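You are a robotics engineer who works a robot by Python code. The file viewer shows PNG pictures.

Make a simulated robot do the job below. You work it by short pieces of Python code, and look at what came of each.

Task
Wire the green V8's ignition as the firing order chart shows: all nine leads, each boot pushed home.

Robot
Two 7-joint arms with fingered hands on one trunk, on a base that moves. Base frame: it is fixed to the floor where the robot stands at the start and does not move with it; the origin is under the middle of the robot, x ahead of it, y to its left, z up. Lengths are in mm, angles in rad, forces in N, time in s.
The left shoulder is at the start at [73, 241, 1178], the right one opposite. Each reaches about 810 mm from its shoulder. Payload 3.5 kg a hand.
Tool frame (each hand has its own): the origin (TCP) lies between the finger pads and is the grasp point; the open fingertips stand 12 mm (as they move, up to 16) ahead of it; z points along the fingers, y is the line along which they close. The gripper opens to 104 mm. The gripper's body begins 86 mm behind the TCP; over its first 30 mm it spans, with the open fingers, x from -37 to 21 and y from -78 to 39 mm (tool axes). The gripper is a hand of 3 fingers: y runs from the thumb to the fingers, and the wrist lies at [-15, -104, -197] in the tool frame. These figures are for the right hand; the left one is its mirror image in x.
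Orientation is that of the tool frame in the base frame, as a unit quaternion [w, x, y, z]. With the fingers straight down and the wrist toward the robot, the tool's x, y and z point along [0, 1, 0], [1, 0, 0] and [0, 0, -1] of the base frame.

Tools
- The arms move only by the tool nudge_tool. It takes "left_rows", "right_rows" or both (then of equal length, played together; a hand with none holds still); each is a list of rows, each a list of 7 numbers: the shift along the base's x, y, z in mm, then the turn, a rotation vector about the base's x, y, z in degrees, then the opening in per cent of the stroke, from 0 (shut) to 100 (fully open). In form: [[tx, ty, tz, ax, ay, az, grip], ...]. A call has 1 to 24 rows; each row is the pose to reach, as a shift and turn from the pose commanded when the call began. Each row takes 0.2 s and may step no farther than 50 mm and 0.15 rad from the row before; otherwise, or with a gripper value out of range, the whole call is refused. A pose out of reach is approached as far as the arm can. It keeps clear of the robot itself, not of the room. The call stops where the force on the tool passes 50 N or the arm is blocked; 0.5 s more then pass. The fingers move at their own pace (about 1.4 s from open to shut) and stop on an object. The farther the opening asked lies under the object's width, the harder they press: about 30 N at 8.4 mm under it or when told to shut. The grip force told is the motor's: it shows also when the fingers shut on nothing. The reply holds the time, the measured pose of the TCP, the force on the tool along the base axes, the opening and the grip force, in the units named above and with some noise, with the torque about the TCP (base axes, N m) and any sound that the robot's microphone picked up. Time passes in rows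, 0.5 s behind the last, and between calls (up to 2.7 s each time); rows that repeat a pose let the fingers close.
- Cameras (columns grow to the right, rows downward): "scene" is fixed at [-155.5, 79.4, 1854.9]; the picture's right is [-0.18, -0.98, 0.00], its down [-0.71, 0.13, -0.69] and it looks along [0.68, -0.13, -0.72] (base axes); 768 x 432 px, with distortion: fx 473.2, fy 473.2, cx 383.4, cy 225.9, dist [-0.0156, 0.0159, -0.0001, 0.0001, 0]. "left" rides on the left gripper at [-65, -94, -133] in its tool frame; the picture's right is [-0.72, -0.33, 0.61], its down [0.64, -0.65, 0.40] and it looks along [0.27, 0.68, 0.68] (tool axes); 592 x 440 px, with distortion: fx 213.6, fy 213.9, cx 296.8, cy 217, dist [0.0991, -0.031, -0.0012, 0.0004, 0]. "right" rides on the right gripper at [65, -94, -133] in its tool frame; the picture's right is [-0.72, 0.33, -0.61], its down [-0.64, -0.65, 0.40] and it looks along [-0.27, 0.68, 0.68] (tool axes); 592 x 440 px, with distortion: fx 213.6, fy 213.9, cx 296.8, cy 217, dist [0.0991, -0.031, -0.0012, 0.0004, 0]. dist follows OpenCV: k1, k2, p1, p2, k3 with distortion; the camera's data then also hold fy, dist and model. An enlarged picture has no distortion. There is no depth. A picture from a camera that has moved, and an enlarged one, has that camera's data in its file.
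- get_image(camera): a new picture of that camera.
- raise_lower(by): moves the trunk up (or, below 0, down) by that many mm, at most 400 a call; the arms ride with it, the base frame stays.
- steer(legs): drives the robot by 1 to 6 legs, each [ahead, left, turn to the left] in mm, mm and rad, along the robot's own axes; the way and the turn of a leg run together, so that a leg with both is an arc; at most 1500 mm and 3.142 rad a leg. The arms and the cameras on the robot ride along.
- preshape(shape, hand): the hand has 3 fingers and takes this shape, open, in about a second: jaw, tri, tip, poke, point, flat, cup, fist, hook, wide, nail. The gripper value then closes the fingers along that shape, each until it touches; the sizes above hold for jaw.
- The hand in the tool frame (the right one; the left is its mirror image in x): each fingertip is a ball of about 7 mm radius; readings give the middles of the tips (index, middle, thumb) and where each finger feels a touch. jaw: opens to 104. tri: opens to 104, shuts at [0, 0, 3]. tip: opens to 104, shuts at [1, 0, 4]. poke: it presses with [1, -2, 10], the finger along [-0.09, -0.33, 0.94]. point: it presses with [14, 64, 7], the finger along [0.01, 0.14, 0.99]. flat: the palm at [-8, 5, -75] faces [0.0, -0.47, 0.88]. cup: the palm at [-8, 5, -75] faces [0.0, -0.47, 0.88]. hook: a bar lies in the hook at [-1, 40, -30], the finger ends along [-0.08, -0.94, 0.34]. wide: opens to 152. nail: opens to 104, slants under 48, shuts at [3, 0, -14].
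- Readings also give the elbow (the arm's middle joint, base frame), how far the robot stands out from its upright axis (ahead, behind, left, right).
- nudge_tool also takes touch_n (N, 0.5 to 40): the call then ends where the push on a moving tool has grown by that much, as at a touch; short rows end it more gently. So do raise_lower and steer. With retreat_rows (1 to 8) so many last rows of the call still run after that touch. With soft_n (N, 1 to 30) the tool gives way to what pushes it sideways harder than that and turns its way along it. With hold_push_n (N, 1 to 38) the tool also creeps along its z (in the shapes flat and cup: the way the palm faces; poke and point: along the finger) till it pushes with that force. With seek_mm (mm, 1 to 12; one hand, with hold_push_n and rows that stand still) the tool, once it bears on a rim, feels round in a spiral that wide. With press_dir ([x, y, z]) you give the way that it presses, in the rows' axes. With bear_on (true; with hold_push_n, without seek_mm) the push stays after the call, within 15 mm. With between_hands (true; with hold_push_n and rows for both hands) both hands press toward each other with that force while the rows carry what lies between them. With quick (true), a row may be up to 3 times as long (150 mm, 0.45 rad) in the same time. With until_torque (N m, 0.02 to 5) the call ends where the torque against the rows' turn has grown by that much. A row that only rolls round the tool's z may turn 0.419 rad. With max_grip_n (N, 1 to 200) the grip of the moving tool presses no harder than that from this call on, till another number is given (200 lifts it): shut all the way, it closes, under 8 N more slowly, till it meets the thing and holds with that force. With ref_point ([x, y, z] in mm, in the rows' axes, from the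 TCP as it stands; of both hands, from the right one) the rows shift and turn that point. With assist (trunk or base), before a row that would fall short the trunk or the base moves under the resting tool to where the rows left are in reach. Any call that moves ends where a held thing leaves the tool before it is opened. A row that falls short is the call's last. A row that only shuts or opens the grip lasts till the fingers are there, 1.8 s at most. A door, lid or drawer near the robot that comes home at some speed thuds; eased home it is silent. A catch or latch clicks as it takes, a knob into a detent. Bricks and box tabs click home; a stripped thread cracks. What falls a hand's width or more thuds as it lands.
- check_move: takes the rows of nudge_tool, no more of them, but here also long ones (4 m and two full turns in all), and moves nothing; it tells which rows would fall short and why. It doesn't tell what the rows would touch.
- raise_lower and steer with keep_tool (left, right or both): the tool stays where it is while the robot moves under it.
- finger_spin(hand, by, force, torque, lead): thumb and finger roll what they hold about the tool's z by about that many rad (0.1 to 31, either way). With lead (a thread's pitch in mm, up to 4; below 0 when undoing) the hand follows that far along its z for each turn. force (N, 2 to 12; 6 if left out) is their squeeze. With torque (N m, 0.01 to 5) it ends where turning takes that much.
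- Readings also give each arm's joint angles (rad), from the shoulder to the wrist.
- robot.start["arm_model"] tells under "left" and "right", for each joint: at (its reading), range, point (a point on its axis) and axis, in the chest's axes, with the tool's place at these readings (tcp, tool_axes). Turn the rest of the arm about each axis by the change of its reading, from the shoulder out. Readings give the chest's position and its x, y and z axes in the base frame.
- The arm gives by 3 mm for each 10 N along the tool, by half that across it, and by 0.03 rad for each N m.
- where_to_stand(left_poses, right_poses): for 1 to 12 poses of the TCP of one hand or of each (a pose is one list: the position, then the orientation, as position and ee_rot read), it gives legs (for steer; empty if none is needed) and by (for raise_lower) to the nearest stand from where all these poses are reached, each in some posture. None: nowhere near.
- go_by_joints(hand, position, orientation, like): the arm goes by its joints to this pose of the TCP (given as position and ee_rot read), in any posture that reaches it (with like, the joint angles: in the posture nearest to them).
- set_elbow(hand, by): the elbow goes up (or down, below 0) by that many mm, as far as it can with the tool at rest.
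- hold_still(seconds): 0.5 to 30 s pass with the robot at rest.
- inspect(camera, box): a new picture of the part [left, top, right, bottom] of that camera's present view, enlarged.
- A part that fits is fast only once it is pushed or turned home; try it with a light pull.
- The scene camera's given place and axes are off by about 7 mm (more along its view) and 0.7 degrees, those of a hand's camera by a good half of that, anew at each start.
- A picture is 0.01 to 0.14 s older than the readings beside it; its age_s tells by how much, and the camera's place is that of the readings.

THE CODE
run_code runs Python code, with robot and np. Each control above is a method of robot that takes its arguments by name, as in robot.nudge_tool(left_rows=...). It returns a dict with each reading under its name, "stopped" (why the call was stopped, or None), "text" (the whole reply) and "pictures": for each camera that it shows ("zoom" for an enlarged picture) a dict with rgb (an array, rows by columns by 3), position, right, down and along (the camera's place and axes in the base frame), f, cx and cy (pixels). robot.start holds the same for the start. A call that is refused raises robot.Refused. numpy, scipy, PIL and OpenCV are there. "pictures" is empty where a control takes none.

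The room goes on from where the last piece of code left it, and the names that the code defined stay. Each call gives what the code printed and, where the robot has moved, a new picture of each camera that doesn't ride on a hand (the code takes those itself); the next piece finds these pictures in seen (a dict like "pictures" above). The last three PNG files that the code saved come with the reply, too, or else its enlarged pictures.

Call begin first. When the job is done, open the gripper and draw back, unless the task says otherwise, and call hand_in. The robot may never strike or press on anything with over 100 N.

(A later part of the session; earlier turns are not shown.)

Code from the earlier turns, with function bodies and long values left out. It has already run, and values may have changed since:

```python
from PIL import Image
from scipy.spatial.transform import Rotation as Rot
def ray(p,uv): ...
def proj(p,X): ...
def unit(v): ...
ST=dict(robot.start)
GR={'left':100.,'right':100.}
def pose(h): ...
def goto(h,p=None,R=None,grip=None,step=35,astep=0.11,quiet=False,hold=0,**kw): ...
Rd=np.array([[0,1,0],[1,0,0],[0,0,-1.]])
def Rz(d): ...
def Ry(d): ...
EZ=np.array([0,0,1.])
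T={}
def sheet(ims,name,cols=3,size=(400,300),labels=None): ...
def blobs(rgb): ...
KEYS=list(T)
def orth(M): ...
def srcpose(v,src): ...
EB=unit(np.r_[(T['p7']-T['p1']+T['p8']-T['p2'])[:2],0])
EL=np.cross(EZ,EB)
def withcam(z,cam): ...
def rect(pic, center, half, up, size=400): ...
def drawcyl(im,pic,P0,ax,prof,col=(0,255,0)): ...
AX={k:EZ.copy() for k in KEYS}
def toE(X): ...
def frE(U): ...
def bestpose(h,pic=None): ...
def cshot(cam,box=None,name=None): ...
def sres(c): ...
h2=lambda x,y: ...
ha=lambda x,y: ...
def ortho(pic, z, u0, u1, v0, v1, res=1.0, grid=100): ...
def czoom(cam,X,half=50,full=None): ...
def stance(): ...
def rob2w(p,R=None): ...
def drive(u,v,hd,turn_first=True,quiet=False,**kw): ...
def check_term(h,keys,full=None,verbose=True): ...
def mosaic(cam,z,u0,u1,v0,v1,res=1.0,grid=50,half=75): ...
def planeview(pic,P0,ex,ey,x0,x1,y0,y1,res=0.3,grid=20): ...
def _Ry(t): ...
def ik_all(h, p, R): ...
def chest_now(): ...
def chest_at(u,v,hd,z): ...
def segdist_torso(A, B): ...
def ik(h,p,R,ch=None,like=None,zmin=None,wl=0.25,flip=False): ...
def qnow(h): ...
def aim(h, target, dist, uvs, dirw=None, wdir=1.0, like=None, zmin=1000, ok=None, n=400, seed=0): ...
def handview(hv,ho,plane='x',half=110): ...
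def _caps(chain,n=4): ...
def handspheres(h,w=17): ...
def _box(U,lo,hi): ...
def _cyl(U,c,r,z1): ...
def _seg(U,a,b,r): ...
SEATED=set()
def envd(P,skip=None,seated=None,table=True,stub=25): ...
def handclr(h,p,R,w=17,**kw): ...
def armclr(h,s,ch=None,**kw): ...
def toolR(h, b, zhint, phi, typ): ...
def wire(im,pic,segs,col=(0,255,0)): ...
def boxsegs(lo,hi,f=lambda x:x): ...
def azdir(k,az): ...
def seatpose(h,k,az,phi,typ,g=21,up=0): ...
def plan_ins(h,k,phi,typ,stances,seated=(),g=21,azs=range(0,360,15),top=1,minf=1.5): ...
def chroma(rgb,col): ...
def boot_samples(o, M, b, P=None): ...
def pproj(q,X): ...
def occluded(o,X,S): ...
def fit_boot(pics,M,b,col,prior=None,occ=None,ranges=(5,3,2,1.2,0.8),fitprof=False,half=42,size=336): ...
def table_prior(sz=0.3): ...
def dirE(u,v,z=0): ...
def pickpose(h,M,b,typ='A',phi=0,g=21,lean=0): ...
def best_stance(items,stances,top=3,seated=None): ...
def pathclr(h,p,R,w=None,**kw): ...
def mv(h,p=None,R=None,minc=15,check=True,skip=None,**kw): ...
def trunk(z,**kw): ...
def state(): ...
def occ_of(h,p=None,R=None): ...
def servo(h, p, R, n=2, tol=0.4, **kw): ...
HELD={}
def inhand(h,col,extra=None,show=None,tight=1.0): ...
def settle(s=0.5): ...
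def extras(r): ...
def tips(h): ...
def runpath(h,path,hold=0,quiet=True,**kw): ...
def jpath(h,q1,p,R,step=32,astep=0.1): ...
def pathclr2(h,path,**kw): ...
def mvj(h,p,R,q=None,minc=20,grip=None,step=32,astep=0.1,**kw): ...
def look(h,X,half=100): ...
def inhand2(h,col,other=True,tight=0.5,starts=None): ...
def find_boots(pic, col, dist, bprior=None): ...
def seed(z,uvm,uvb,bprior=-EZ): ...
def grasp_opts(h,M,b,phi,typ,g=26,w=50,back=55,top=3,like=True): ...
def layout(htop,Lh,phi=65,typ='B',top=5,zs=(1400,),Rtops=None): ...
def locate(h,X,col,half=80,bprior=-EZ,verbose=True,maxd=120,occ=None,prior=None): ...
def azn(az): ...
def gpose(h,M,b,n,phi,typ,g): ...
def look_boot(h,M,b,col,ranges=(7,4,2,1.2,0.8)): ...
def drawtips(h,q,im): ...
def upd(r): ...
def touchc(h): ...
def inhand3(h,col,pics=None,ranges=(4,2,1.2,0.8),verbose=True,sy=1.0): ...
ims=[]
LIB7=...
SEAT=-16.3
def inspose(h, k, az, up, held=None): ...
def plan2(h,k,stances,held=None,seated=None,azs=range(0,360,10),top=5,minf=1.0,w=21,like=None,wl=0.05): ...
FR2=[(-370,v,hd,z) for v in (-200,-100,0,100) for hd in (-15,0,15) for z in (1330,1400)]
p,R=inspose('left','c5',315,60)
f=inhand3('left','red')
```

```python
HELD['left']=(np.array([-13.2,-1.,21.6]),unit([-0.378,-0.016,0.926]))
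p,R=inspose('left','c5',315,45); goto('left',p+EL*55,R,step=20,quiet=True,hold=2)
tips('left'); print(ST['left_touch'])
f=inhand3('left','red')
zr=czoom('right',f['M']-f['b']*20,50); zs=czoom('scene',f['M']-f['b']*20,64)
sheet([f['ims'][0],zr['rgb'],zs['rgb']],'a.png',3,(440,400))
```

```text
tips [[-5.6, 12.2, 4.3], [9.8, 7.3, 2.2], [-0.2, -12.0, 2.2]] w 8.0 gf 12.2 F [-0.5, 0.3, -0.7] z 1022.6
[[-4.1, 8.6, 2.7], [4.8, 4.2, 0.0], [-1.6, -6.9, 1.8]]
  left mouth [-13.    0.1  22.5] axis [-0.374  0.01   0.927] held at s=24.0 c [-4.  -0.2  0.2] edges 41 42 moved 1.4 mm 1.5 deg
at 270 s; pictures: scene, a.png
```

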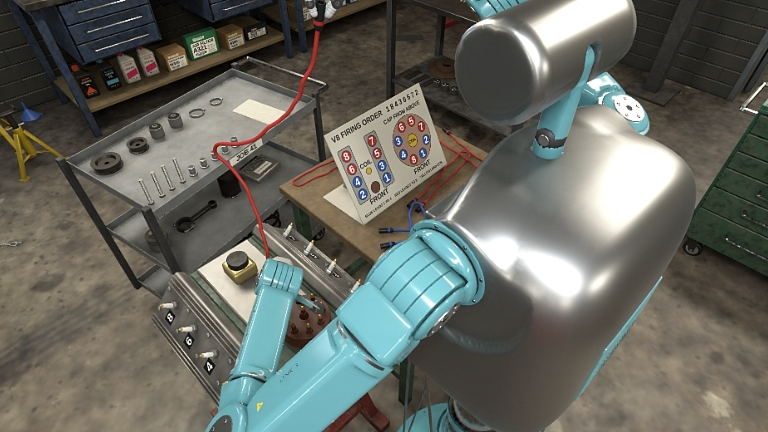

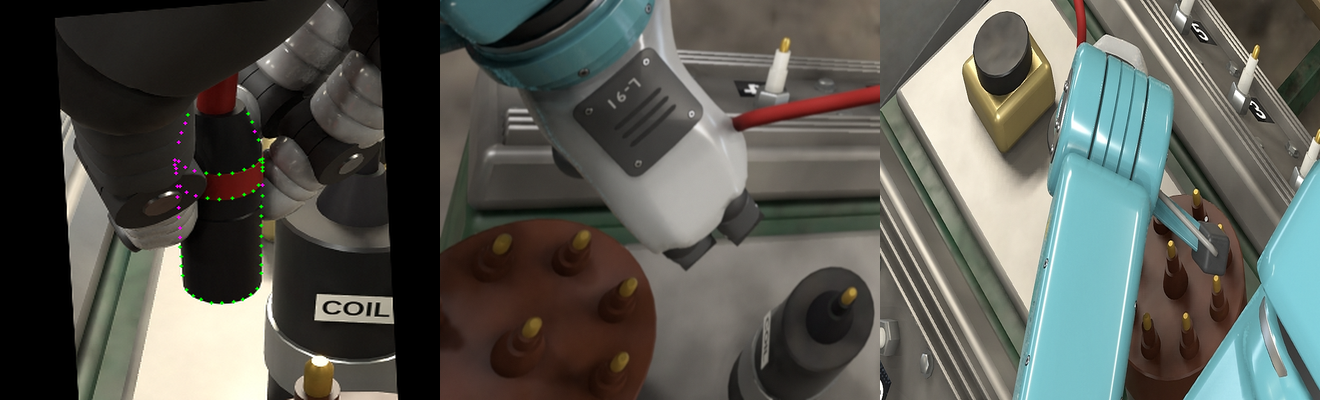

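```python
LIB7+=r'''
def register(h,k,z=None,verbose=True):
    # shift to add to the hand's reported place, from the free pins near terminal k
    if z is None: z=czoom(h,T[k],62)
    bl=blobs(z['rgb']); A=np.eye(3)/0.8**2; B=np.zeros(3); used=[]; occ=occ_of(h,*z['tool'])
    for kk in KEYS:
        if kk in SEATED or np.linalg.norm(T[kk]-T[k])>110: continue
        dz=(T[kk]-z['position'])@z['along']
        if dz<20: continue
        uv=proj(z,T[kk])[0]; s=z['f']/dz; o,v=ray(z,uv); cs=v@z['along']
        c=[b for b in bl if np.hypot(b[0]-uv[0],b[1]-uv[1])/s<3.5 and 36<b[2]/s/s*cs<75]
        if len(c)!=1 or occluded(o,T[kk][None],occ+[0,0,0,4])[0]: continue
        o,v=ray(z,c[0][:2]); Pm=np.eye(3)-np.outer(v,v); A+=Pm/0.25**2; B+=Pm@(T[kk]-o)/0.25**2; used.append(kk)
    d=np.linalg.solve(A,B)
    if verbose: print('  register',used,d.round(2))
    return d,z
def mouth_err(h,k,d=np.zeros(3),tool=None):
    pt,Rt=bestpose(h) if tool is None else tool; Ml,bl=HELD[h]; e=pt+d+Rt@Ml-T[k]; up=e@AX[k]
    return e-up*AX[k],up-SEAT,np.degrees(np.arccos(np.clip(-(Rt@bl)@AX[k],-1,1)))
def nudge(h,d,n=1,hold=0,R=None,**kw):
    w=np.zeros(3) if R is None else np.degrees(Rot.from_matrix(R).as_rotvec())
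    rows=[list(map(float,np.r_[np.array(d)*(i+1)/n,w*(i+1)/n,GR[h]])) for i in range(n)]; rows+=[rows[-1]]*hold
    return upd(robot.nudge_tool(**{h+'_rows':rows},**kw))
def termview(h,k,up=14,half=38):
    z=czoom(h,T[k]+AX[k]*up,55); q=rect(z,T[k]+AX[k]*up,half,AX[k],400); im=Image.fromarray(q['rgb'])
    drawcyl(im,q,T[k],AX[k],[(SEAT,8.1)],(0,255,0)); return im
'''
exec(LIB7); open('lib_ins.py','w').write(LIB7)
p,R=inspose('left','c5',315,45); goto('left',p,R,step=20,quiet=True)
p,R=inspose('left','c5',315,26); goto('left',p,R,step=10,quiet=True,hold=1); servo('left',p,R)
for i in range(2):
    d,z=register('left','c5'); e,up,ang=mouth_err('left','c5',d,z['tool']); print(e,up,ang)
    if np.linalg.norm(e)<0.35: break
    nudge('left',-e,hold=1)
sheet([termview('left','c5'),z['rgb']],'a.png',2,(450,420))
```

```text
register ['cc', 'c6', 'c5', 'c7'] [-0.08 -0.28  0.67]
[-0.156  0.366  0.   ] 26.345342290795248 0.3872379142281603
  register ['cc', 'c6', 'c5', 'c7'] [0.13 0.07 0.76]
[-0.462  0.122  0.   ] 26.627303316736448 0.26641605703254984
at 275 s; pictures: scene, a.png
```

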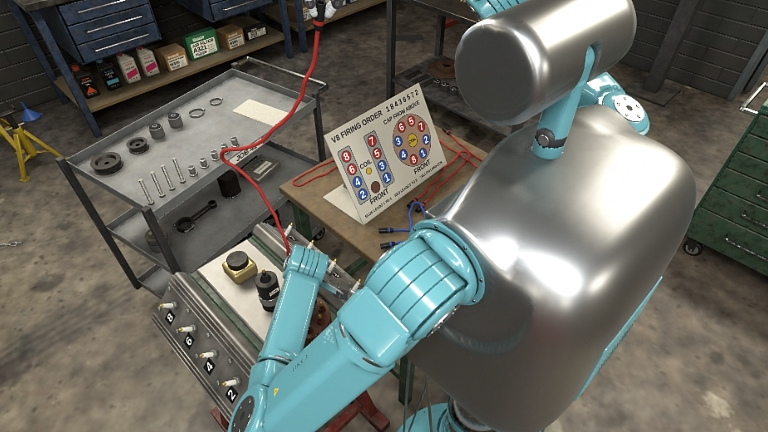

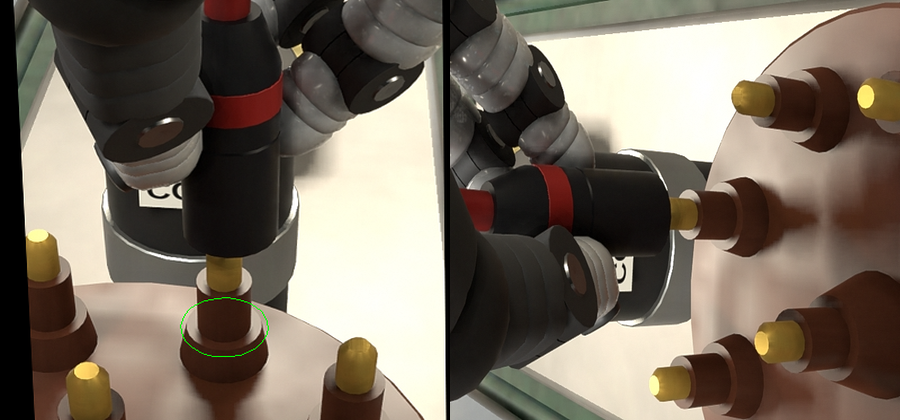

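```python
f=inhand3('left','red',ranges=(1.5,1.0,0.8))
d,z=register('left','c5'); e,up,ang=mouth_err('left','c5',d,z['tool']); print(e,up,ang)
if np.linalg.norm(e)>0.3 and np.linalg.norm(e)<2.5: nudge('left',-e,hold=1)
def log(h,k,r,d=np.zeros(3)):
    e,up,ang=mouth_err(h,k,d); F=np.array(r.get(h+'_mean force',r[h+'_contact_force'])); fa=F@AX[k]
    print('  up %.1f lat %s Fax %.1f Flat %s w %s'%(up,e.round(1),fa,(F-fa*AX[k]).round(1),r[h+'_grip_width']),'| stop' if r['stopped'] else '', [ (kk,v) for kk,v in r.items() if 'sound' in kk or 'hear' in kk or 'click' in str(v)[:200] and kk!='text'])
    return up,fa
ims=[f['ims'][0]]
for i in range(3):
    r=nudge('left',-AX['c5']*7,n=4,hold=2,touch_n=3); up,fa=log('left','c5',r,d); ims.append(termview('left','c5'))
    if r['stopped']: break
print(r['text'].split('chest axes')[1])
sheet(ims,'a.png',4,(380,380))
```

```text
left mouth [-13.4   1.3  22.9] axis [-0.403  0.021  0.915] held at s=22.9 c [-4.1  0.8  2. ] edges 36 39 moved 1.3 mm 1.9 deg
  register ['cc', 'c6', 'c5', 'c7'] [-0.03 -0.26  0.64]
[ 1.552 -1.261  0.   ] 25.75270904865936 2.0526728027079484
  up 18.9 lat [-0.6 -0.5  0. ] Fax -0.4 Flat [-0.1 -0.2  0. ] w 7.9  []
  up 12.3 lat [ 0.6 -0.3  0. ] Fax 0.1 Flat [0.3 0.1 0. ] w 7.9  []
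  up 10.5 lat [ 1.  -1.6  0. ] Fax 0.4 Flat [ 0. -1.  0.] w 8.0 | stop []
: [[0.8351, 0.5495, -0.0241], [-0.5497, 0.8354, 0.0], [0.0202, 0.0132, 0.9997]]
stopped in row 4 (left hand): the force on the tool changed by as much as was asked; the commanded pose now lies on the row's line, as far along as the tool got
at 279 s; pictures: scene, a.png
```

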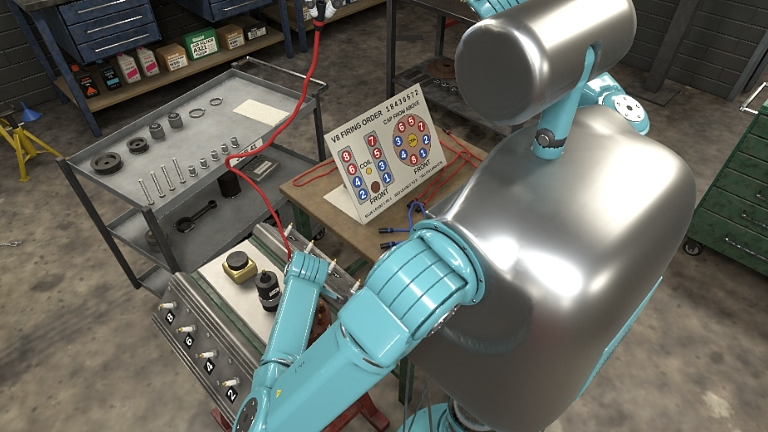

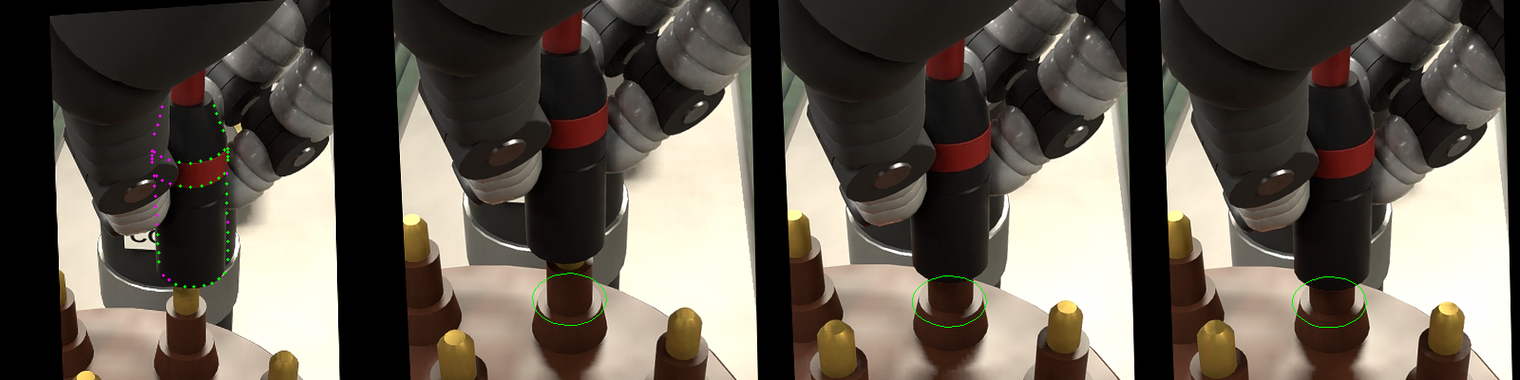

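```python
ims=[]
r=nudge('left',np.array([-0.7,1.2,0]),hold=2,max_grip_n=18); log('left','c5',r,d); tips('left'); print(ST['left_touch'])
for i in range(3):
    r=nudge('left',-AX['c5']*4,n=4,hold=2,touch_n=6); up,fa=log('left','c5',r,d); ims.append(termview('left','c5')); print(r['text'].split('chest axes')[1].split('\n')[1:])
    if r['stopped']: break
sheet(ims,'a.png',3,(400,400))
```

```text
up 10.6 lat [ 0.4 -0.   0. ] Fax 0.7 Flat [ 0.3 -1.   0. ] w 7.5  []
  tips [[-7.1, 12.6, 3.6], [10.1, 6.4, 2.4], [-0.8, -11.4, 2.8]] w 7.5 gf 12.7 F [1.6, 0.0, 0.8] z 988.7
[[-6.1, 11.0, 3.9], [5.1, 4.7, -0.6], [-2.2, -5.9, 2.0]]
  up 8.0 lat [1.4 0.7 0. ] Fax 4.0 Flat [ 0.7 -1.1  0. ] w 7.4  []
[]
  up 6.2 lat [0.5 0.2 0. ] Fax 6.9 Flat [ 0.2 -1.1  0. ] w 7.4  []
[]
  up 4.0 lat [1.4 0.  0. ] Fax 10.6 Flat [-0.6 -1.7  0. ] w 7.6  []
[]
at 285 s; pictures: scene, a.png
```

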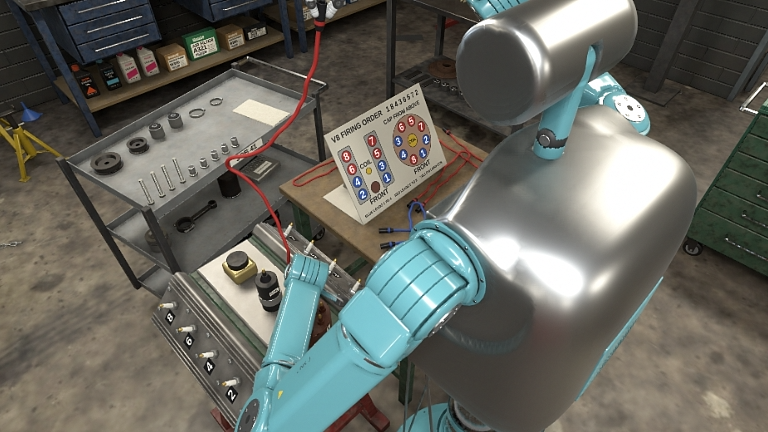

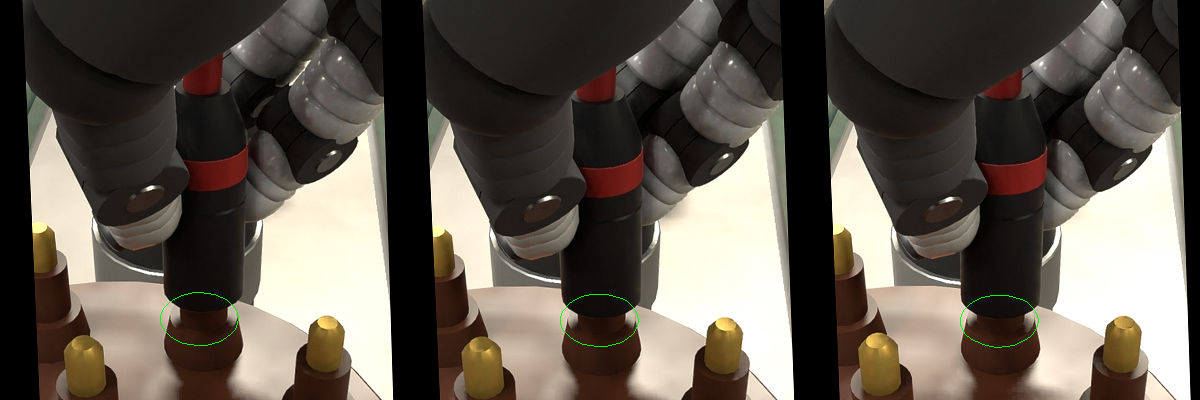

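```python
ims=[]
def notes(r): return [l for l in r['text'].split('chest axes')[1].split('\n')[1:] if 'joints allow' not in l]
r=nudge('left',[0,0,0],hold=5,max_grip_n=25); log('left','c5',r,d); tips('left'); print(ST['left_touch'])
for i in range(3):
    r=nudge('left',-AX['c5']*4,n=3,hold=2,touch_n=10); up,fa=log('left','c5',r,d); ims.append(termview('left','c5')); print(notes(r),r['left_grip_force'])
    if r['stopped'] or notes(r): break
print(ST['left_touch'])
sheet(ims,'a.png',3,(400,400))
```

```text
up 3.3 lat [ 2.2 -0.6  0. ] Fax 9.1 Flat [ 1. -2.  0.] w 7.0  []
  tips [[-6.3, 12.7, 3.4], [11.2, 5.1, 0.6], [1.0, -9.8, 1.5]] w 7.0 gf 25.0 F [2.0, -2.9, 8.4] z 981.3
[[-5.1, 8.7, 3.8], [5.9, 5.5, -1.1], [0.7, -5.5, 2.0]]
  up 1.0 lat [ 4.6 10.4  0. ] Fax 9.7 Flat [1.8 2.6 0. ] w 2.9 | stop []
["stopped in row 5 (left hand): the force on the tool changed by as much as was asked; the commanded pose now lies on the row's line, as far along as the tool got"] 24.8
[[-9.2, 4.4, 1.6], None, [-5.3, -4.5, -19.9]]
at 289 s; pictures: scene, a.png
```

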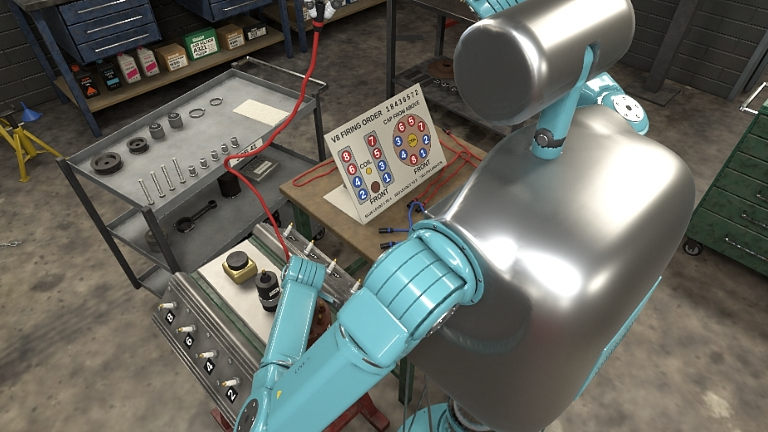

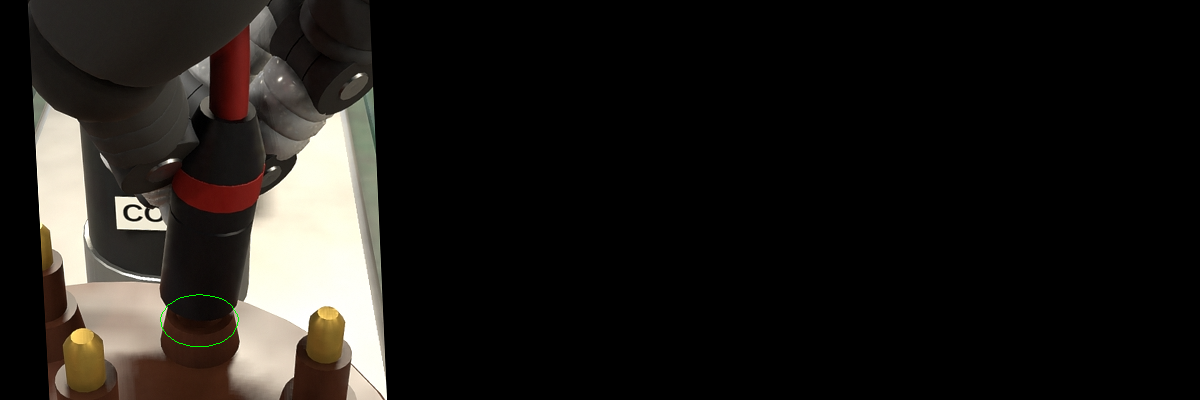

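```python
r=goto('left',grip=36,quiet=True,hold=2); print(notes(r),ST['left_touch'],r['left_contact_force'])
i1=termview('left','c5')
p,R=inspose('left','c5',315,9); goto('left',p,R,step=5,quiet=True,hold=2); print(ST['left_touch'])
i2=termview('left','c5')
f=look_boot('left',T['c5']+EZ*(SEAT+8),-EZ,'red',ranges=(3,2,1.2,0.8)); print(f['M']-T['c5']-EZ*SEAT,f['b'],f['n'])
sheet([i1,i2,f['ims'][0]],'a.png',3,(400,400))
```

```text
[] [None, None, [4.6, -24.2, 10.7]] [7.4, -4.9, 3.3]
None
[-0.684 -0.963  7.27 ] [-0.006  0.058 -0.998] 52
at 294 s; pictures: scene, a.png
```

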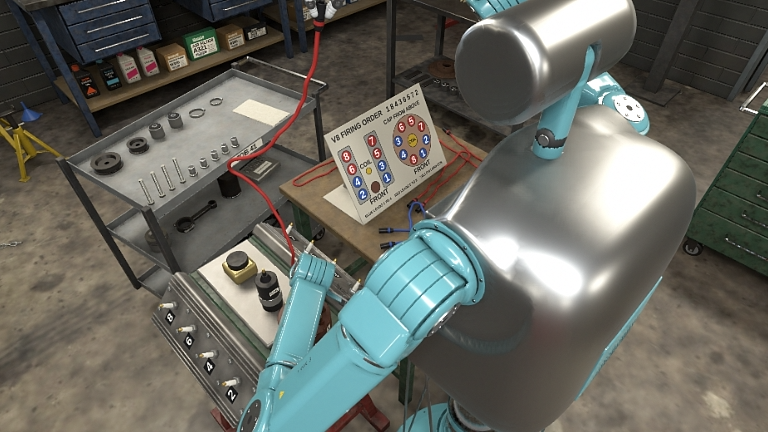

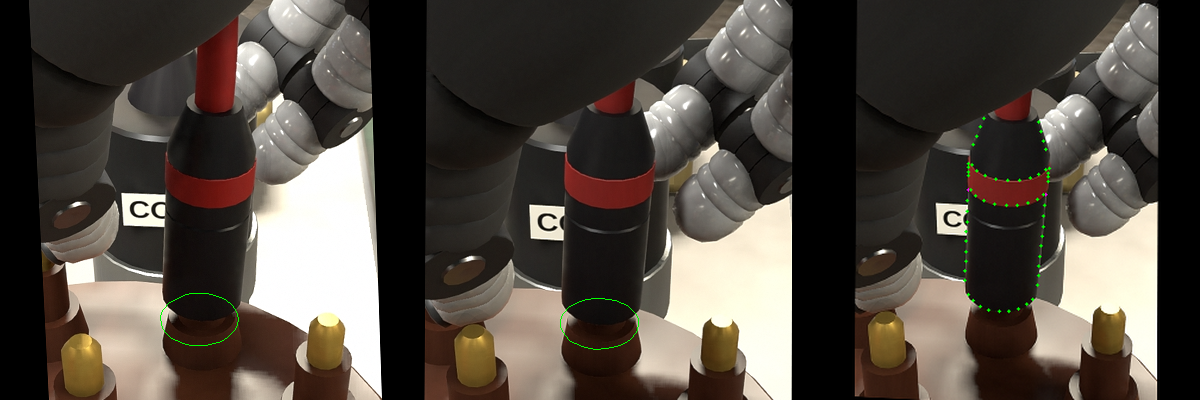

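```python
HELD['left']=(np.array([-3.,0,3.2])+26*unit([-0.40,0,0.917]),unit([-0.40,0,0.917]))
p,R=inspose('left','c5',315,6.5); goto('left',p,R,step=5,quiet=True,hold=1,grip=28); servo('left',p,R)
d,z=register('left','c5'); e,up,ang=mouth_err('left','c5',d,z['tool']); print(e,up,ang); nudge('left',-e,hold=1)
ims=[]
for g,F in ((12,6),(8,14),(5,22)):
    r=goto('left',grip=g,max_grip_n=F,quiet=True,hold=4); tips('left'); print('  ',ST['left_touch'],notes(r)); ims.append(termview('left','c5'))
sheet(ims,'a.png',3,(400,400))
```

```text
register ['cc', 'c7', 'c2'] [ 0.07 -0.19 -0.01]
[-0.492 -0.22   0.   ] 6.786220000755339 0.14505597113045246
  tips [[-5.8, 13.7, 3.9], [11.6, 9.6, 3.7], [0.2, -13.1, 3.1]] w 12.5 gf 2.6 F [1.1, -0.8, 0.5] z 990.2
   [[-5.4, 9.1, 3.1], None, [-0.8, -7.1, 1.6]] []
  tips [[-5.8, 13.7, 3.9], [10.6, 8.9, 3.2], [-0.9, -11.9, 2.9]] w 9.5 gf 4.3 F [-0.3, -0.7, 1.2] z 990.5
   [[-5.0, 8.5, 4.1], None, [-0.3, -6.7, 1.9]] []
  tips [[-6.6, 12.3, 4.7], [10.8, 6.2, 3.3], [-0.9, -11.9, 2.9]] w 6.8 gf 6.1 F [0.6, -0.2, 1.7] z 990.7
   [[-4.9, 9.3, 4.6], None, [-0.9, -7.5, 2.8]] []
at 302 s; pictures: scene, a.png
```

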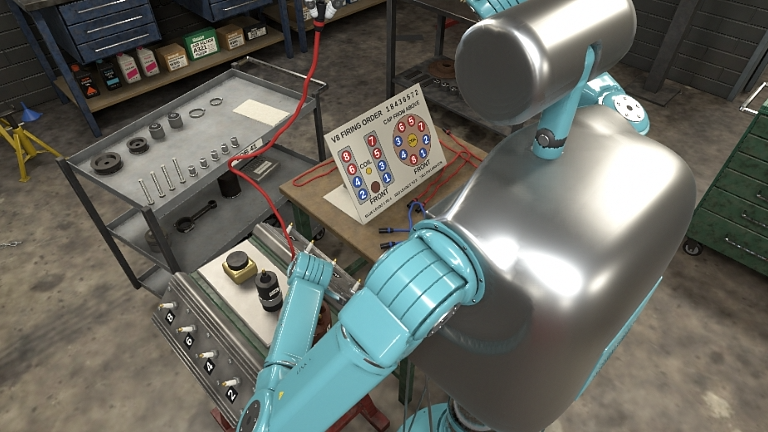

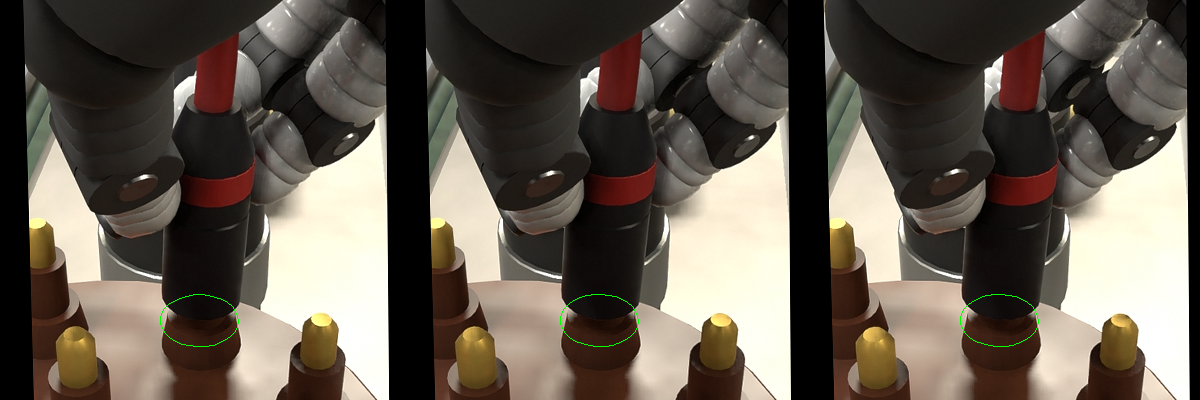

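```python
goto('left',grip=26,quiet=True)
bl=unit([-0.34,0,0.94]); HELD['left']=(np.array([1.2,1.3,3.2])+26*bl,bl)
p,R=inspose('left','c5',315,6.5); goto('left',p,R,step=5,quiet=True,hold=1); servo('left',p,R)
d,z=register('left','c5'); e,up,ang=mouth_err('left','c5',d,z['tool']); print(e,up,ang); nudge('left',-e,hold=1)
ims=[]
for F in (6,14,25):
    r=goto('left',grip=0,max_grip_n=F,quiet=True,hold=5); tips('left'); print('  ',ST['left_touch'],notes(r)); ims.append(termview('left','c5'))
    if r['stopped']: break
sheet(ims,'a.png',3,(400,400))
```

```text
register ['cc', 'c7'] [-0.23 -0.13 -0.1 ]
[0.483 0.863 0.   ] 6.329455079687865 0.3199844072321988
  tips [[-5.9, 12.6, 3.7], [10.5, 12.3, 3.6], [-0.3, -12.9, 3.0]] w 10.2 gf 5.2 F [1.2, -0.4, 0.0] z 986.9
   [[-3.0, 9.2, 5.3], [5.8, 8.2, 3.0], [0.9, -6.7, 3.1]] []
  tips [[-6.2, 11.2, 4.2], [11.9, 10.6, 3.9], [-0.1, -11.0, 2.2]] w 9.0 gf 14.4 F [0.7, -0.5, -0.8] z 986.7
   [[-3.8, 9.3, 5.3], [8.4, 7.8, 1.9], [0.8, -6.3, 2.7]] []
  tips [[-7.5, 7.1, 2.4], [14.0, 11.0, 6.0], [0.2, -8.5, 2.8]] w 6.4 gf 24.9 F [-1.5, -2.0, 0.2] z 987.8
   [[-4.2, 6.6, 7.1], [10.8, 9.0, 3.3], [2.1, -4.2, 3.8]] []
at 312 s; pictures: scene, a.png
```

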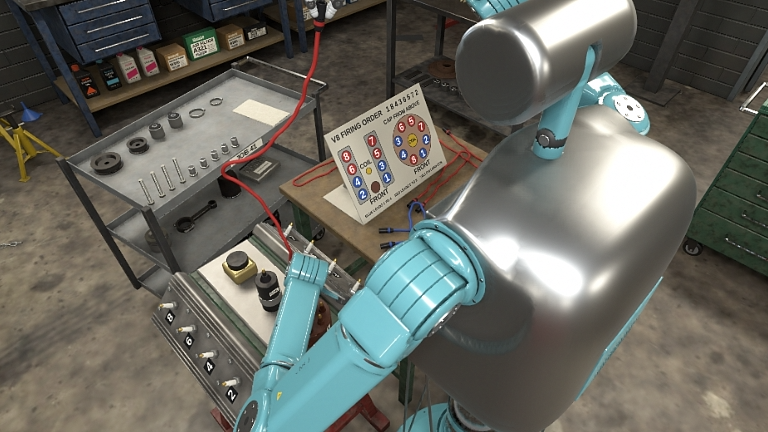

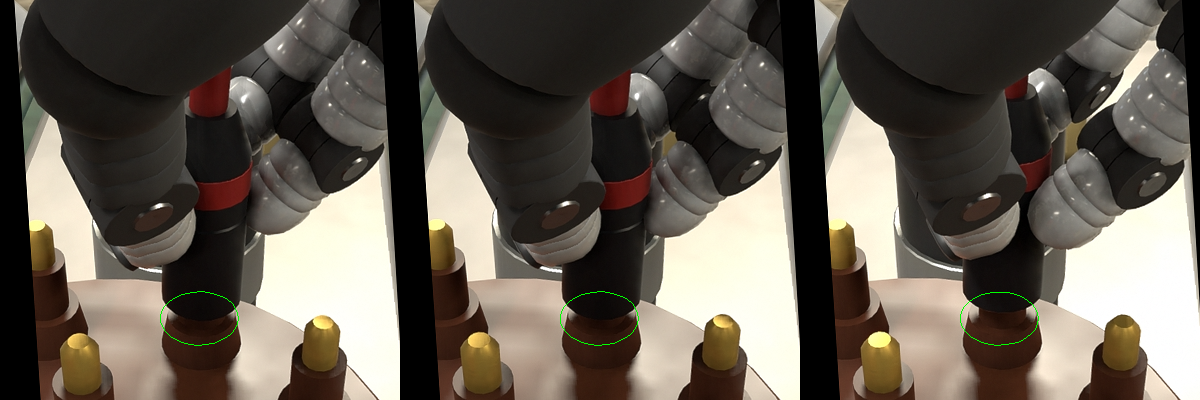

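```python
goto('left',grip=26,quiet=True)
HELD['left']=(np.array([1.0,1.3,3.2])+27*bl,bl)
p,R=inspose('left','c5',315,6.5); goto('left',p,R,step=5,quiet=True,hold=1); servo('left',p,R)
d,z=register('left','c5'); e,up,ang=mouth_err('left','c5',d,z['tool']); nudge('left',-e,hold=1)
r=goto('left',grip=0,max_grip_n=6,quiet=True,hold=2); r=nudge('left',[0,0,0],hold=2,max_grip_n=15); tips('left'); print(ST['left_touch'])
ims=[]
for i in range(4):
    r=nudge('left',-AX['c5']*(6 if i==0 else 4),n=2,hold=1); up,fa=log('left','c5',r,d); ims.append(termview('left','c5')); print(notes(r),r['left_grip_force'],ST['left_touch'])
    if r['stopped'] or notes(r) or r['left_grip_width']<5: break
sheet(ims,'a.png',4,(380,380))
```

```text
register ['cc', 'c7', 'c2'] [-0.09 -0.11 -0.04]
  tips [[-6.4, 9.5, 3.5], [12.1, 11.6, 4.2], [-1.0, -11.0, 2.3]] w 10.1 gf 14.4 F [1.0, -1.4, 0.2] z 987.7
[[-3.3, 5.4, 4.0], [8.5, 7.6, 3.4], [1.3, -6.8, 3.3]]
  up 4.4 lat [ 2.  -0.8  0. ] Fax 7.2 Flat [-1.2 -2.2  0. ] w 10.2  []
[] 14.6 [[-4.5, 5.6, 3.7], [9.9, 7.8, 3.1], [1.1, -6.8, 3.3]]
  up 3.8 lat [ 2.8 -0.8  0. ] Fax 12.2 Flat [-0.7 -2.4  0. ] w 10.6  []
[] 15.6 [[-4.6, 5.2, 3.9], [9.7, 8.3, 2.5], [2.1, -7.1, 3.4]]
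  up -0.7 lat [ 2.3 -3.   0. ] Fax 12.6 Flat [-2.  -3.1  0. ] w 11.1  []
[] 15.2 [[-2.8, 4.0, 3.8], [9.5, 8.0, 1.9], [0.8, -7.3, 1.6]]
  up -2.9 lat [ 1.8 -3.8  0. ] Fax 14.3 Flat [-2.8 -4.8  0. ] w 9.2  []
[] 15.0 [[-2.1, 5.5, 5.3], [10.3, 8.2, 1.9], [0.6, -7.2, 3.3]]
at 322 s; pictures: scene, a.png
```

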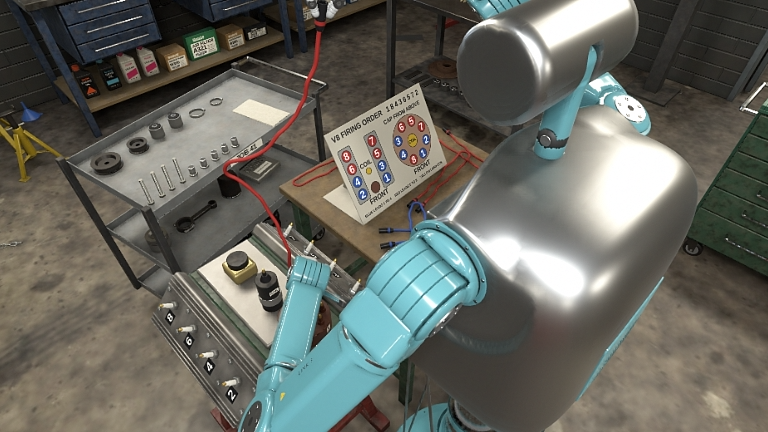

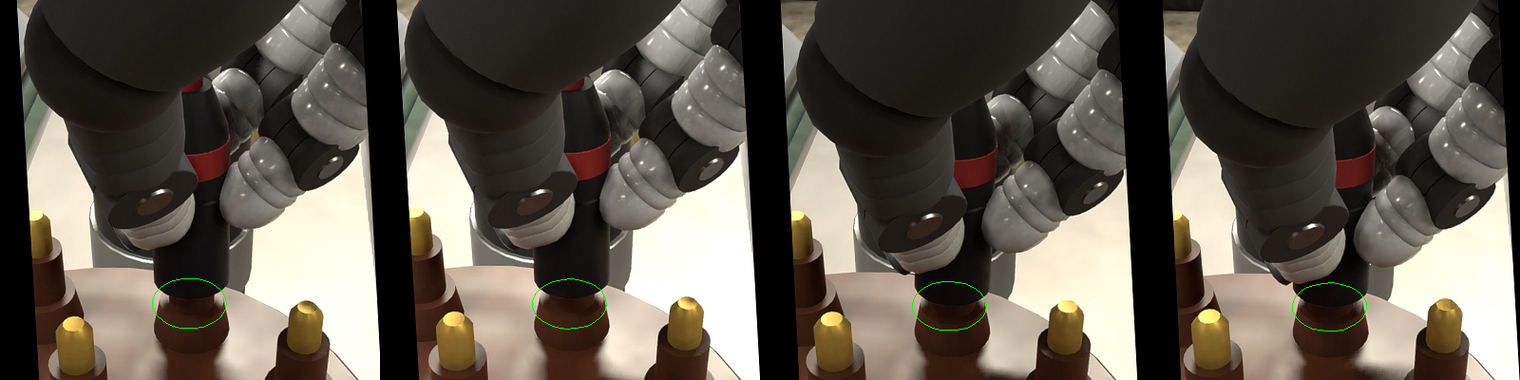

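```python
def meanF(h,r=None,s=0.8):
    if r is None or h+'_mean force' not in r: r=settle(s)
    return np.array(r[h+'_mean force'],float)
def boot_on(h,k,col,up0,show=None):
    # pose of a boot standing on terminal k, from hand camera h
    d,z=register(h,k,verbose=False); z=czoom(h,T[k]+AX[k]*(SEAT+up0+20),50); z=dict(z); z['position']=z['position']+d
    occ=occ_of(h,*z['tool']); occ[:,:3]+=d
    def prior(M,b):
        e=M-T[k]; e=e-AX[k]*(e@AX[k]); return np.r_[e/0.25,np.cross(b,AX[k])/0.08]
    f=fit_boot([z],T[k]+AX[k]*(SEAT+up0),-AX[k],col,prior=prior,occ=occ,ranges=(4,2,1.2,0.8)); f['up']=(f['M']-T[k])@AX[k]-SEAT
    f['tilt']=np.degrees(f['b']+AX[k]); return f
goto('left',grip=26,quiet=True)
HELD['left']=(np.array([0.5,1.3,3.2])+28*bl,bl)
p,R=inspose('left','c5',315,6.5); goto('left',p,R,step=5,quiet=True,hold=1); servo('left',p,R)
d,z=register('left','c5'); e,up,ang=mouth_err('left','c5',d,z['tool']); nudge('left',-e,hold=1)
f=boot_on('left','c5','red',6.5); print('boot up',f['up'],f['tilt'],f['n']); F0=meanF('left',s=1.5); print(F0)
r=goto('left',grip=0,max_grip_n=6,quiet=True,hold=2); r=nudge('left',[0,0,0],hold=4,max_grip_n=15); tips('left'); print(ST['left_touch'])
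a=AX['c5']; ims=[]
for i in range(6):
    F=meanF('left',r)-F0; fa=F@a; Fl=F-fa*a
    r=nudge('left',Fl*0.35-a*np.clip((11-fa)*0.45,-1,3),hold=5); f=boot_on('left','c5','red',f['up']); log('left','c5',r,d); print('     boot up %.1f'%f['up'],f['tilt'].round(1),f['n'],notes(r))
    if i in (1,5): ims.append(f['ims'][0])
    if r['stopped'] or notes(r) or r['left_grip_width']<5: break
sheet(ims+[termview('left','c5')],'a.png',3,(380,380))
```

```text
register ['cc', 'c7'] [-0.3  -0.11 -0.25]
boot up 5.817782017893183 [-2.334 -0.633  0.051] 56
[-0.18 -0.22  0.11]
  tips [[-5.4, 12.1, 4.0], [10.8, 11.0, 4.4], [-0.2, -10.8, 1.8]] w 10.0 gf 14.7 F [0.0, -0.5, 0.3] z 987.8
[[-3.4, 8.7, 4.5], [7.2, 8.3, 2.4], [0.0, -5.9, 3.0]]
  up 4.5 lat [ 0.4 -0.1  0. ] Fax 5.5 Flat [-1.1 -0.5  0. ] w 10.2  []
     boot up 5.7 [-0.9  0.4  0. ] 37 []
  up 4.1 lat [ 0.3 -0.4  0. ] Fax 7.5 Flat [-0.6 -0.4  0. ] w 10.3  []
     boot up 5.8 [-1.   0.4  0. ] 37 []
  up 3.7 lat [ 0.8 -0.8  0. ] Fax 9.4 Flat [-1.  -0.4  0. ] w 10.4  []
     boot up 5.8 [-1.2  0.7  0. ] 37 []
  up 3.4 lat [ 0.9 -0.3  0. ] Fax 10.7 Flat [-1.1 -0.3  0. ] w 10.4  []
     boot up 5.7 [-1.8  1.   0. ] 37 []
  up 3.4 lat [ 1.  -0.5  0. ] Fax 11.4 Flat [-1.  -0.4  0. ] w 10.4  []
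     boot up 5.7 [-1.4  1.5  0. ] 38 []
  up 3.4 lat [ 1.  -0.5  0. ] Fax 11.1 Flat [-1.4 -0.1  0. ] w 10.4  []
     boot up 5.7 [-1.5  1.5  0. ] 38 []
at 340 s; pictures: scene, a.png
```

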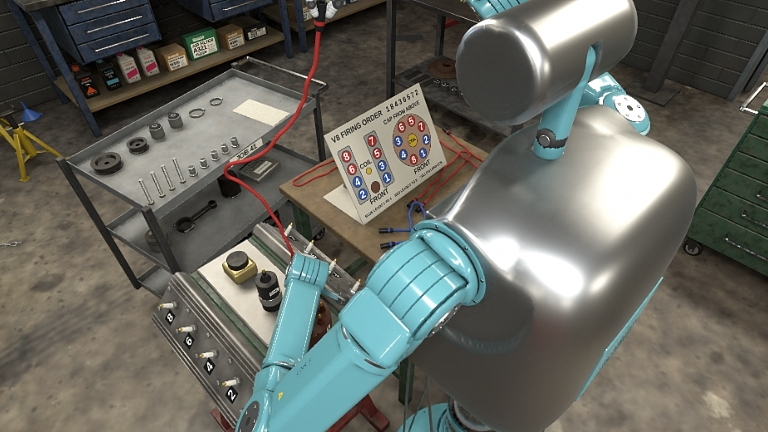

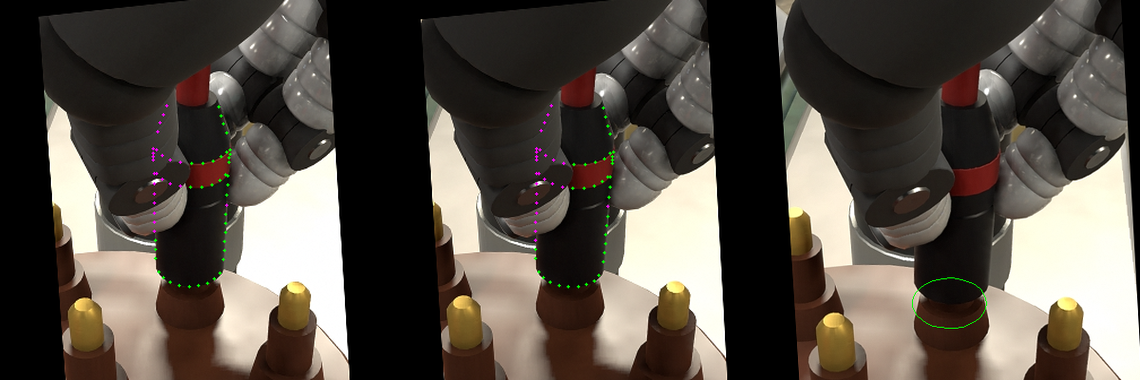

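```python
for dz in (4.0,1.5,1.5,1.5):
    r=nudge('left',a*dz,hold=4); f=boot_on('left','c5','red',f['up']); log('left','c5',r,d); print('     boot up %.1f'%f['up'],f['tilt'].round(1),f['n'],notes(r))
    if f['up']>8.5: break
sheet([termview('left','c5')],'a.png',1,(380,380))
```

```text
up 3.9 lat [ 0.1 -0.6  0. ] Fax 4.0 Flat [ 1.  -0.4  0. ] w 10.3  []
     boot up 5.4 [-0.3  1.6  0. ] 38 []
  up 4.1 lat [-0.5 -0.9  0. ] Fax 1.5 Flat [ 2.5 -1.6  0. ] w 10.3  []
     boot up 5.5 [0.7 1.2 0. ] 37 []
  up 3.8 lat [-1.1 -0.5  0. ] Fax -0.2 Flat [ 2.6 -0.6  0. ] w 10.3  []
     boot up 5.6 [1.1 1.1 0. ] 39 []
  up 4.2 lat [-1.1 -0.6  0. ] Fax 0.1 Flat [ 2.5 -1.4  0. ] w 10.2  []
     boot up 5.6 [1.4 0.9 0. ] 39 []
at 344 s; pictures: scene, a.png
```

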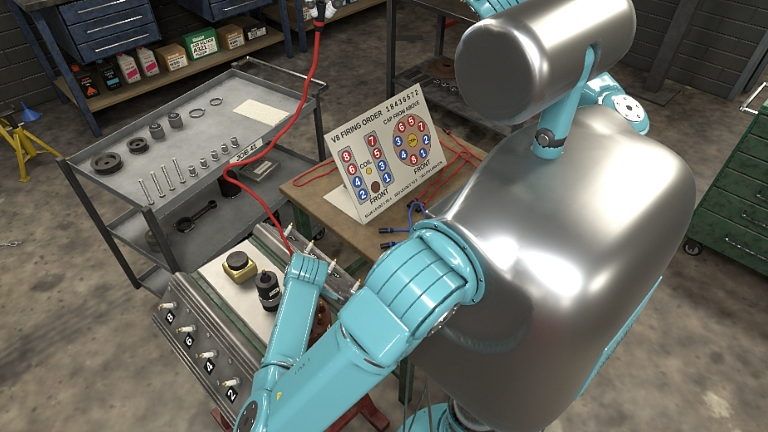

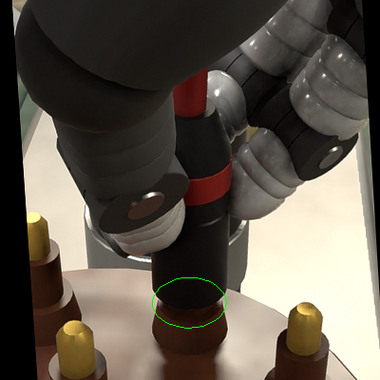

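```python
for dz in (1.5,1.5,1.5,1.5):
    F=meanF('left',r)-F0; Fl=F-(F@a)*a
    r=nudge('left',a*dz+Fl*0.4,hold=4); f=boot_on('left','c5','red',f['up']); up,fa=log('left','c5',r,d); print('     boot up %.1f'%f['up'],f['tilt'].round(1),f['n'],notes(r))
    if f['up']>7.5 or fa<-4: break
```

```text
up 5.8 lat [ 0.  -0.3  0. ] Fax -3.6 Flat [ 0.4 -0.8  0. ] w 9.7  []
     boot up 6.1 [-0.2  0.5  0. ] 39 []
  up 7.7 lat [ 0.3 -0.2  0. ] Fax -3.3 Flat [-0.1 -0.7  0. ] w 9.7  []
     boot up 8.7 [-0.5  0.2  0. ] 38 []
at 346 s; pictures: scene, 800_zoom.png, 803_zoom.png, 805_zoom.png
```

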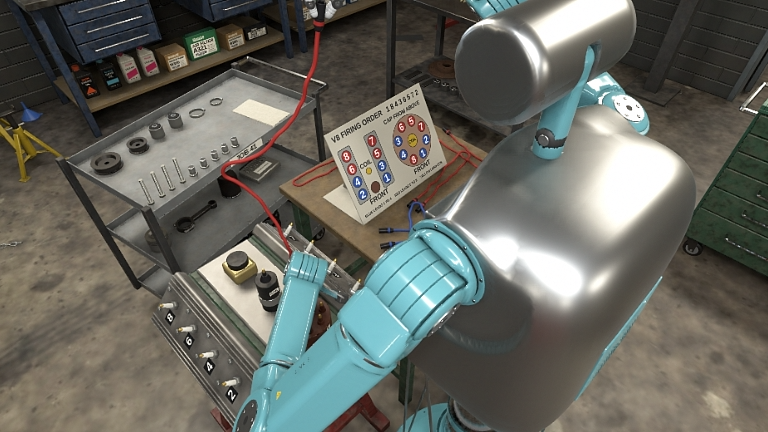

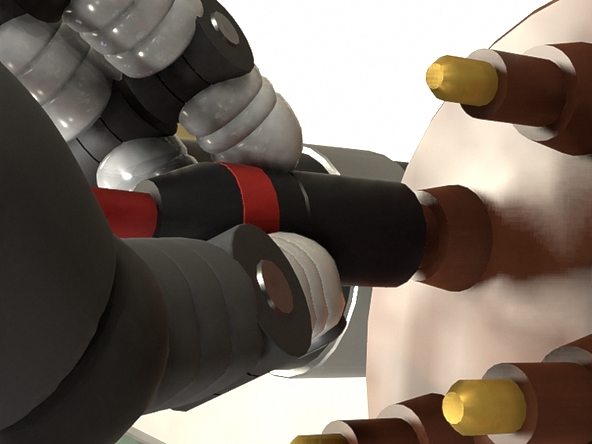

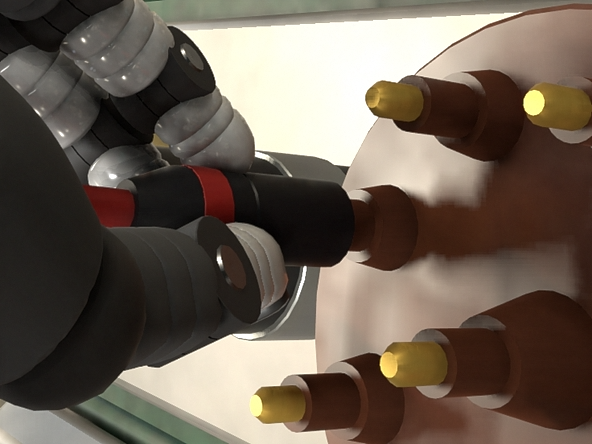

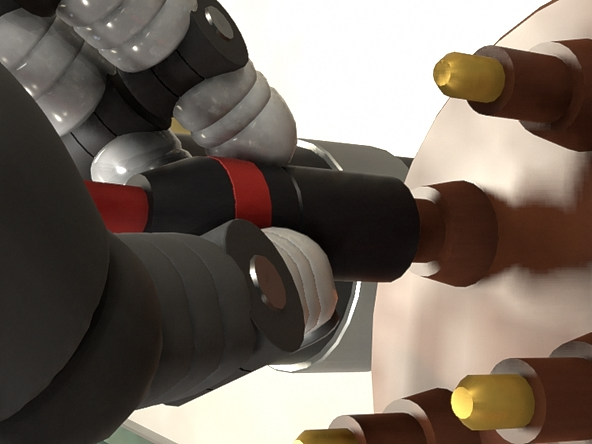

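```python
r=nudge('left',-a*6,n=2,hold=2); log('left','c5',r,d)
goto('left',grip=26,quiet=True)
f=boot_on('left','c5','red',6); print('boot up',f['up'],f['tilt'],f['n'])
bl=unit([-0.30,0,0.954]); HELD['left']=(np.array([1.2,1.3,3.2])+41*bl,bl)
p,R=inspose('left','c5',315,f['up']); goto('left',p,R,step=6,quiet=True,hold=1); servo('left',p,R)
d,z=register('left','c5'); e,up,ang=mouth_err('left','c5',d,z['tool']); nudge('left',-e,hold=1)
r=goto('left',grip=0,max_grip_n=6,quiet=True,hold=2); r=nudge('left',[0,0,0],hold=2,max_grip_n=15); tips('left'); print(ST['left_touch'])
ims=[termview('left','c5',22)]
for i in range(4):
    F=meanF('left',r)-F0; Fl=F-(F@a)*a
    r=nudge('left',-a*(7 if i==0 else 4)+Fl*0.3,n=2,hold=2); up,fa=log('left','c5',r,d); f=boot_on('left','c5','red',f['up']); print('     boot up %.1f'%f['up'],f['tilt'].round(1),f['n'],notes(r),r['left_grip_force'],ST['left_touch']); ims.append(termview('left','c5',22))
    if r['stopped'] or notes(r) or f['up']<2: break
sheet(ims,'a.png',5,(320,320))
```

```text
up 5.8 lat [ 1.3 -0.2  0. ] Fax 4.3 Flat [-0.6 -1.3  0. ] w 9.8  []
boot up 8.064830523443494 [-0.778  0.188  0.006] 56
  register ['cc', 'c6', 'c7'] [-0.73  0.47 -0.04]
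  tips [[-6.3, 9.2, 4.1], [11.2, 7.3, 4.2], [0.7, -10.2, 3.4]] w 3.0 gf 5.0 F [0.7, -0.7, 1.1] z 1004.3
[[-4.4, 5.1, 6.5], [6.7, 3.1, 5.4], [1.0, -5.9, 6.0]]
  up 7.0 lat [1.9 0.8 0. ] Fax 9.7 Flat [ 0.4 -0.9  0. ] w 5.1  []
     boot up 6.3 [ 0.4 -1.5  0. ] 40 [] 6.7 [[-3.9, 5.0, 6.1], [7.1, 4.1, 7.4], [1.2, -6.6, 4.7]]
  up 5.7 lat [ 1.9 -0.2  0. ] Fax 13.8 Flat [-0.6 -0.4  0. ] w 2.1  []
     boot up 5.1 [-1.3 -2.8  0.1] 41 [] 4.8 [[-4.3, 5.0, 6.0], [7.8, 4.8, 4.7], [1.8, -5.3, 4.9]]
  up 1.9 lat [ 3.1 -1.6  0. ] Fax 14.4 Flat [-1.2 -1.1  0. ] w 3.4  [('heard', 'snap')]
     boot up 1.0 [-2.  -2.2  0.1] 41 ['heard: snap'] 8.0 [[-3.7, 4.8, 6.1], [7.6, 3.1, 5.7], [2.4, -6.6, 5.4]]
at 358 s; pictures: scene, a.png
```

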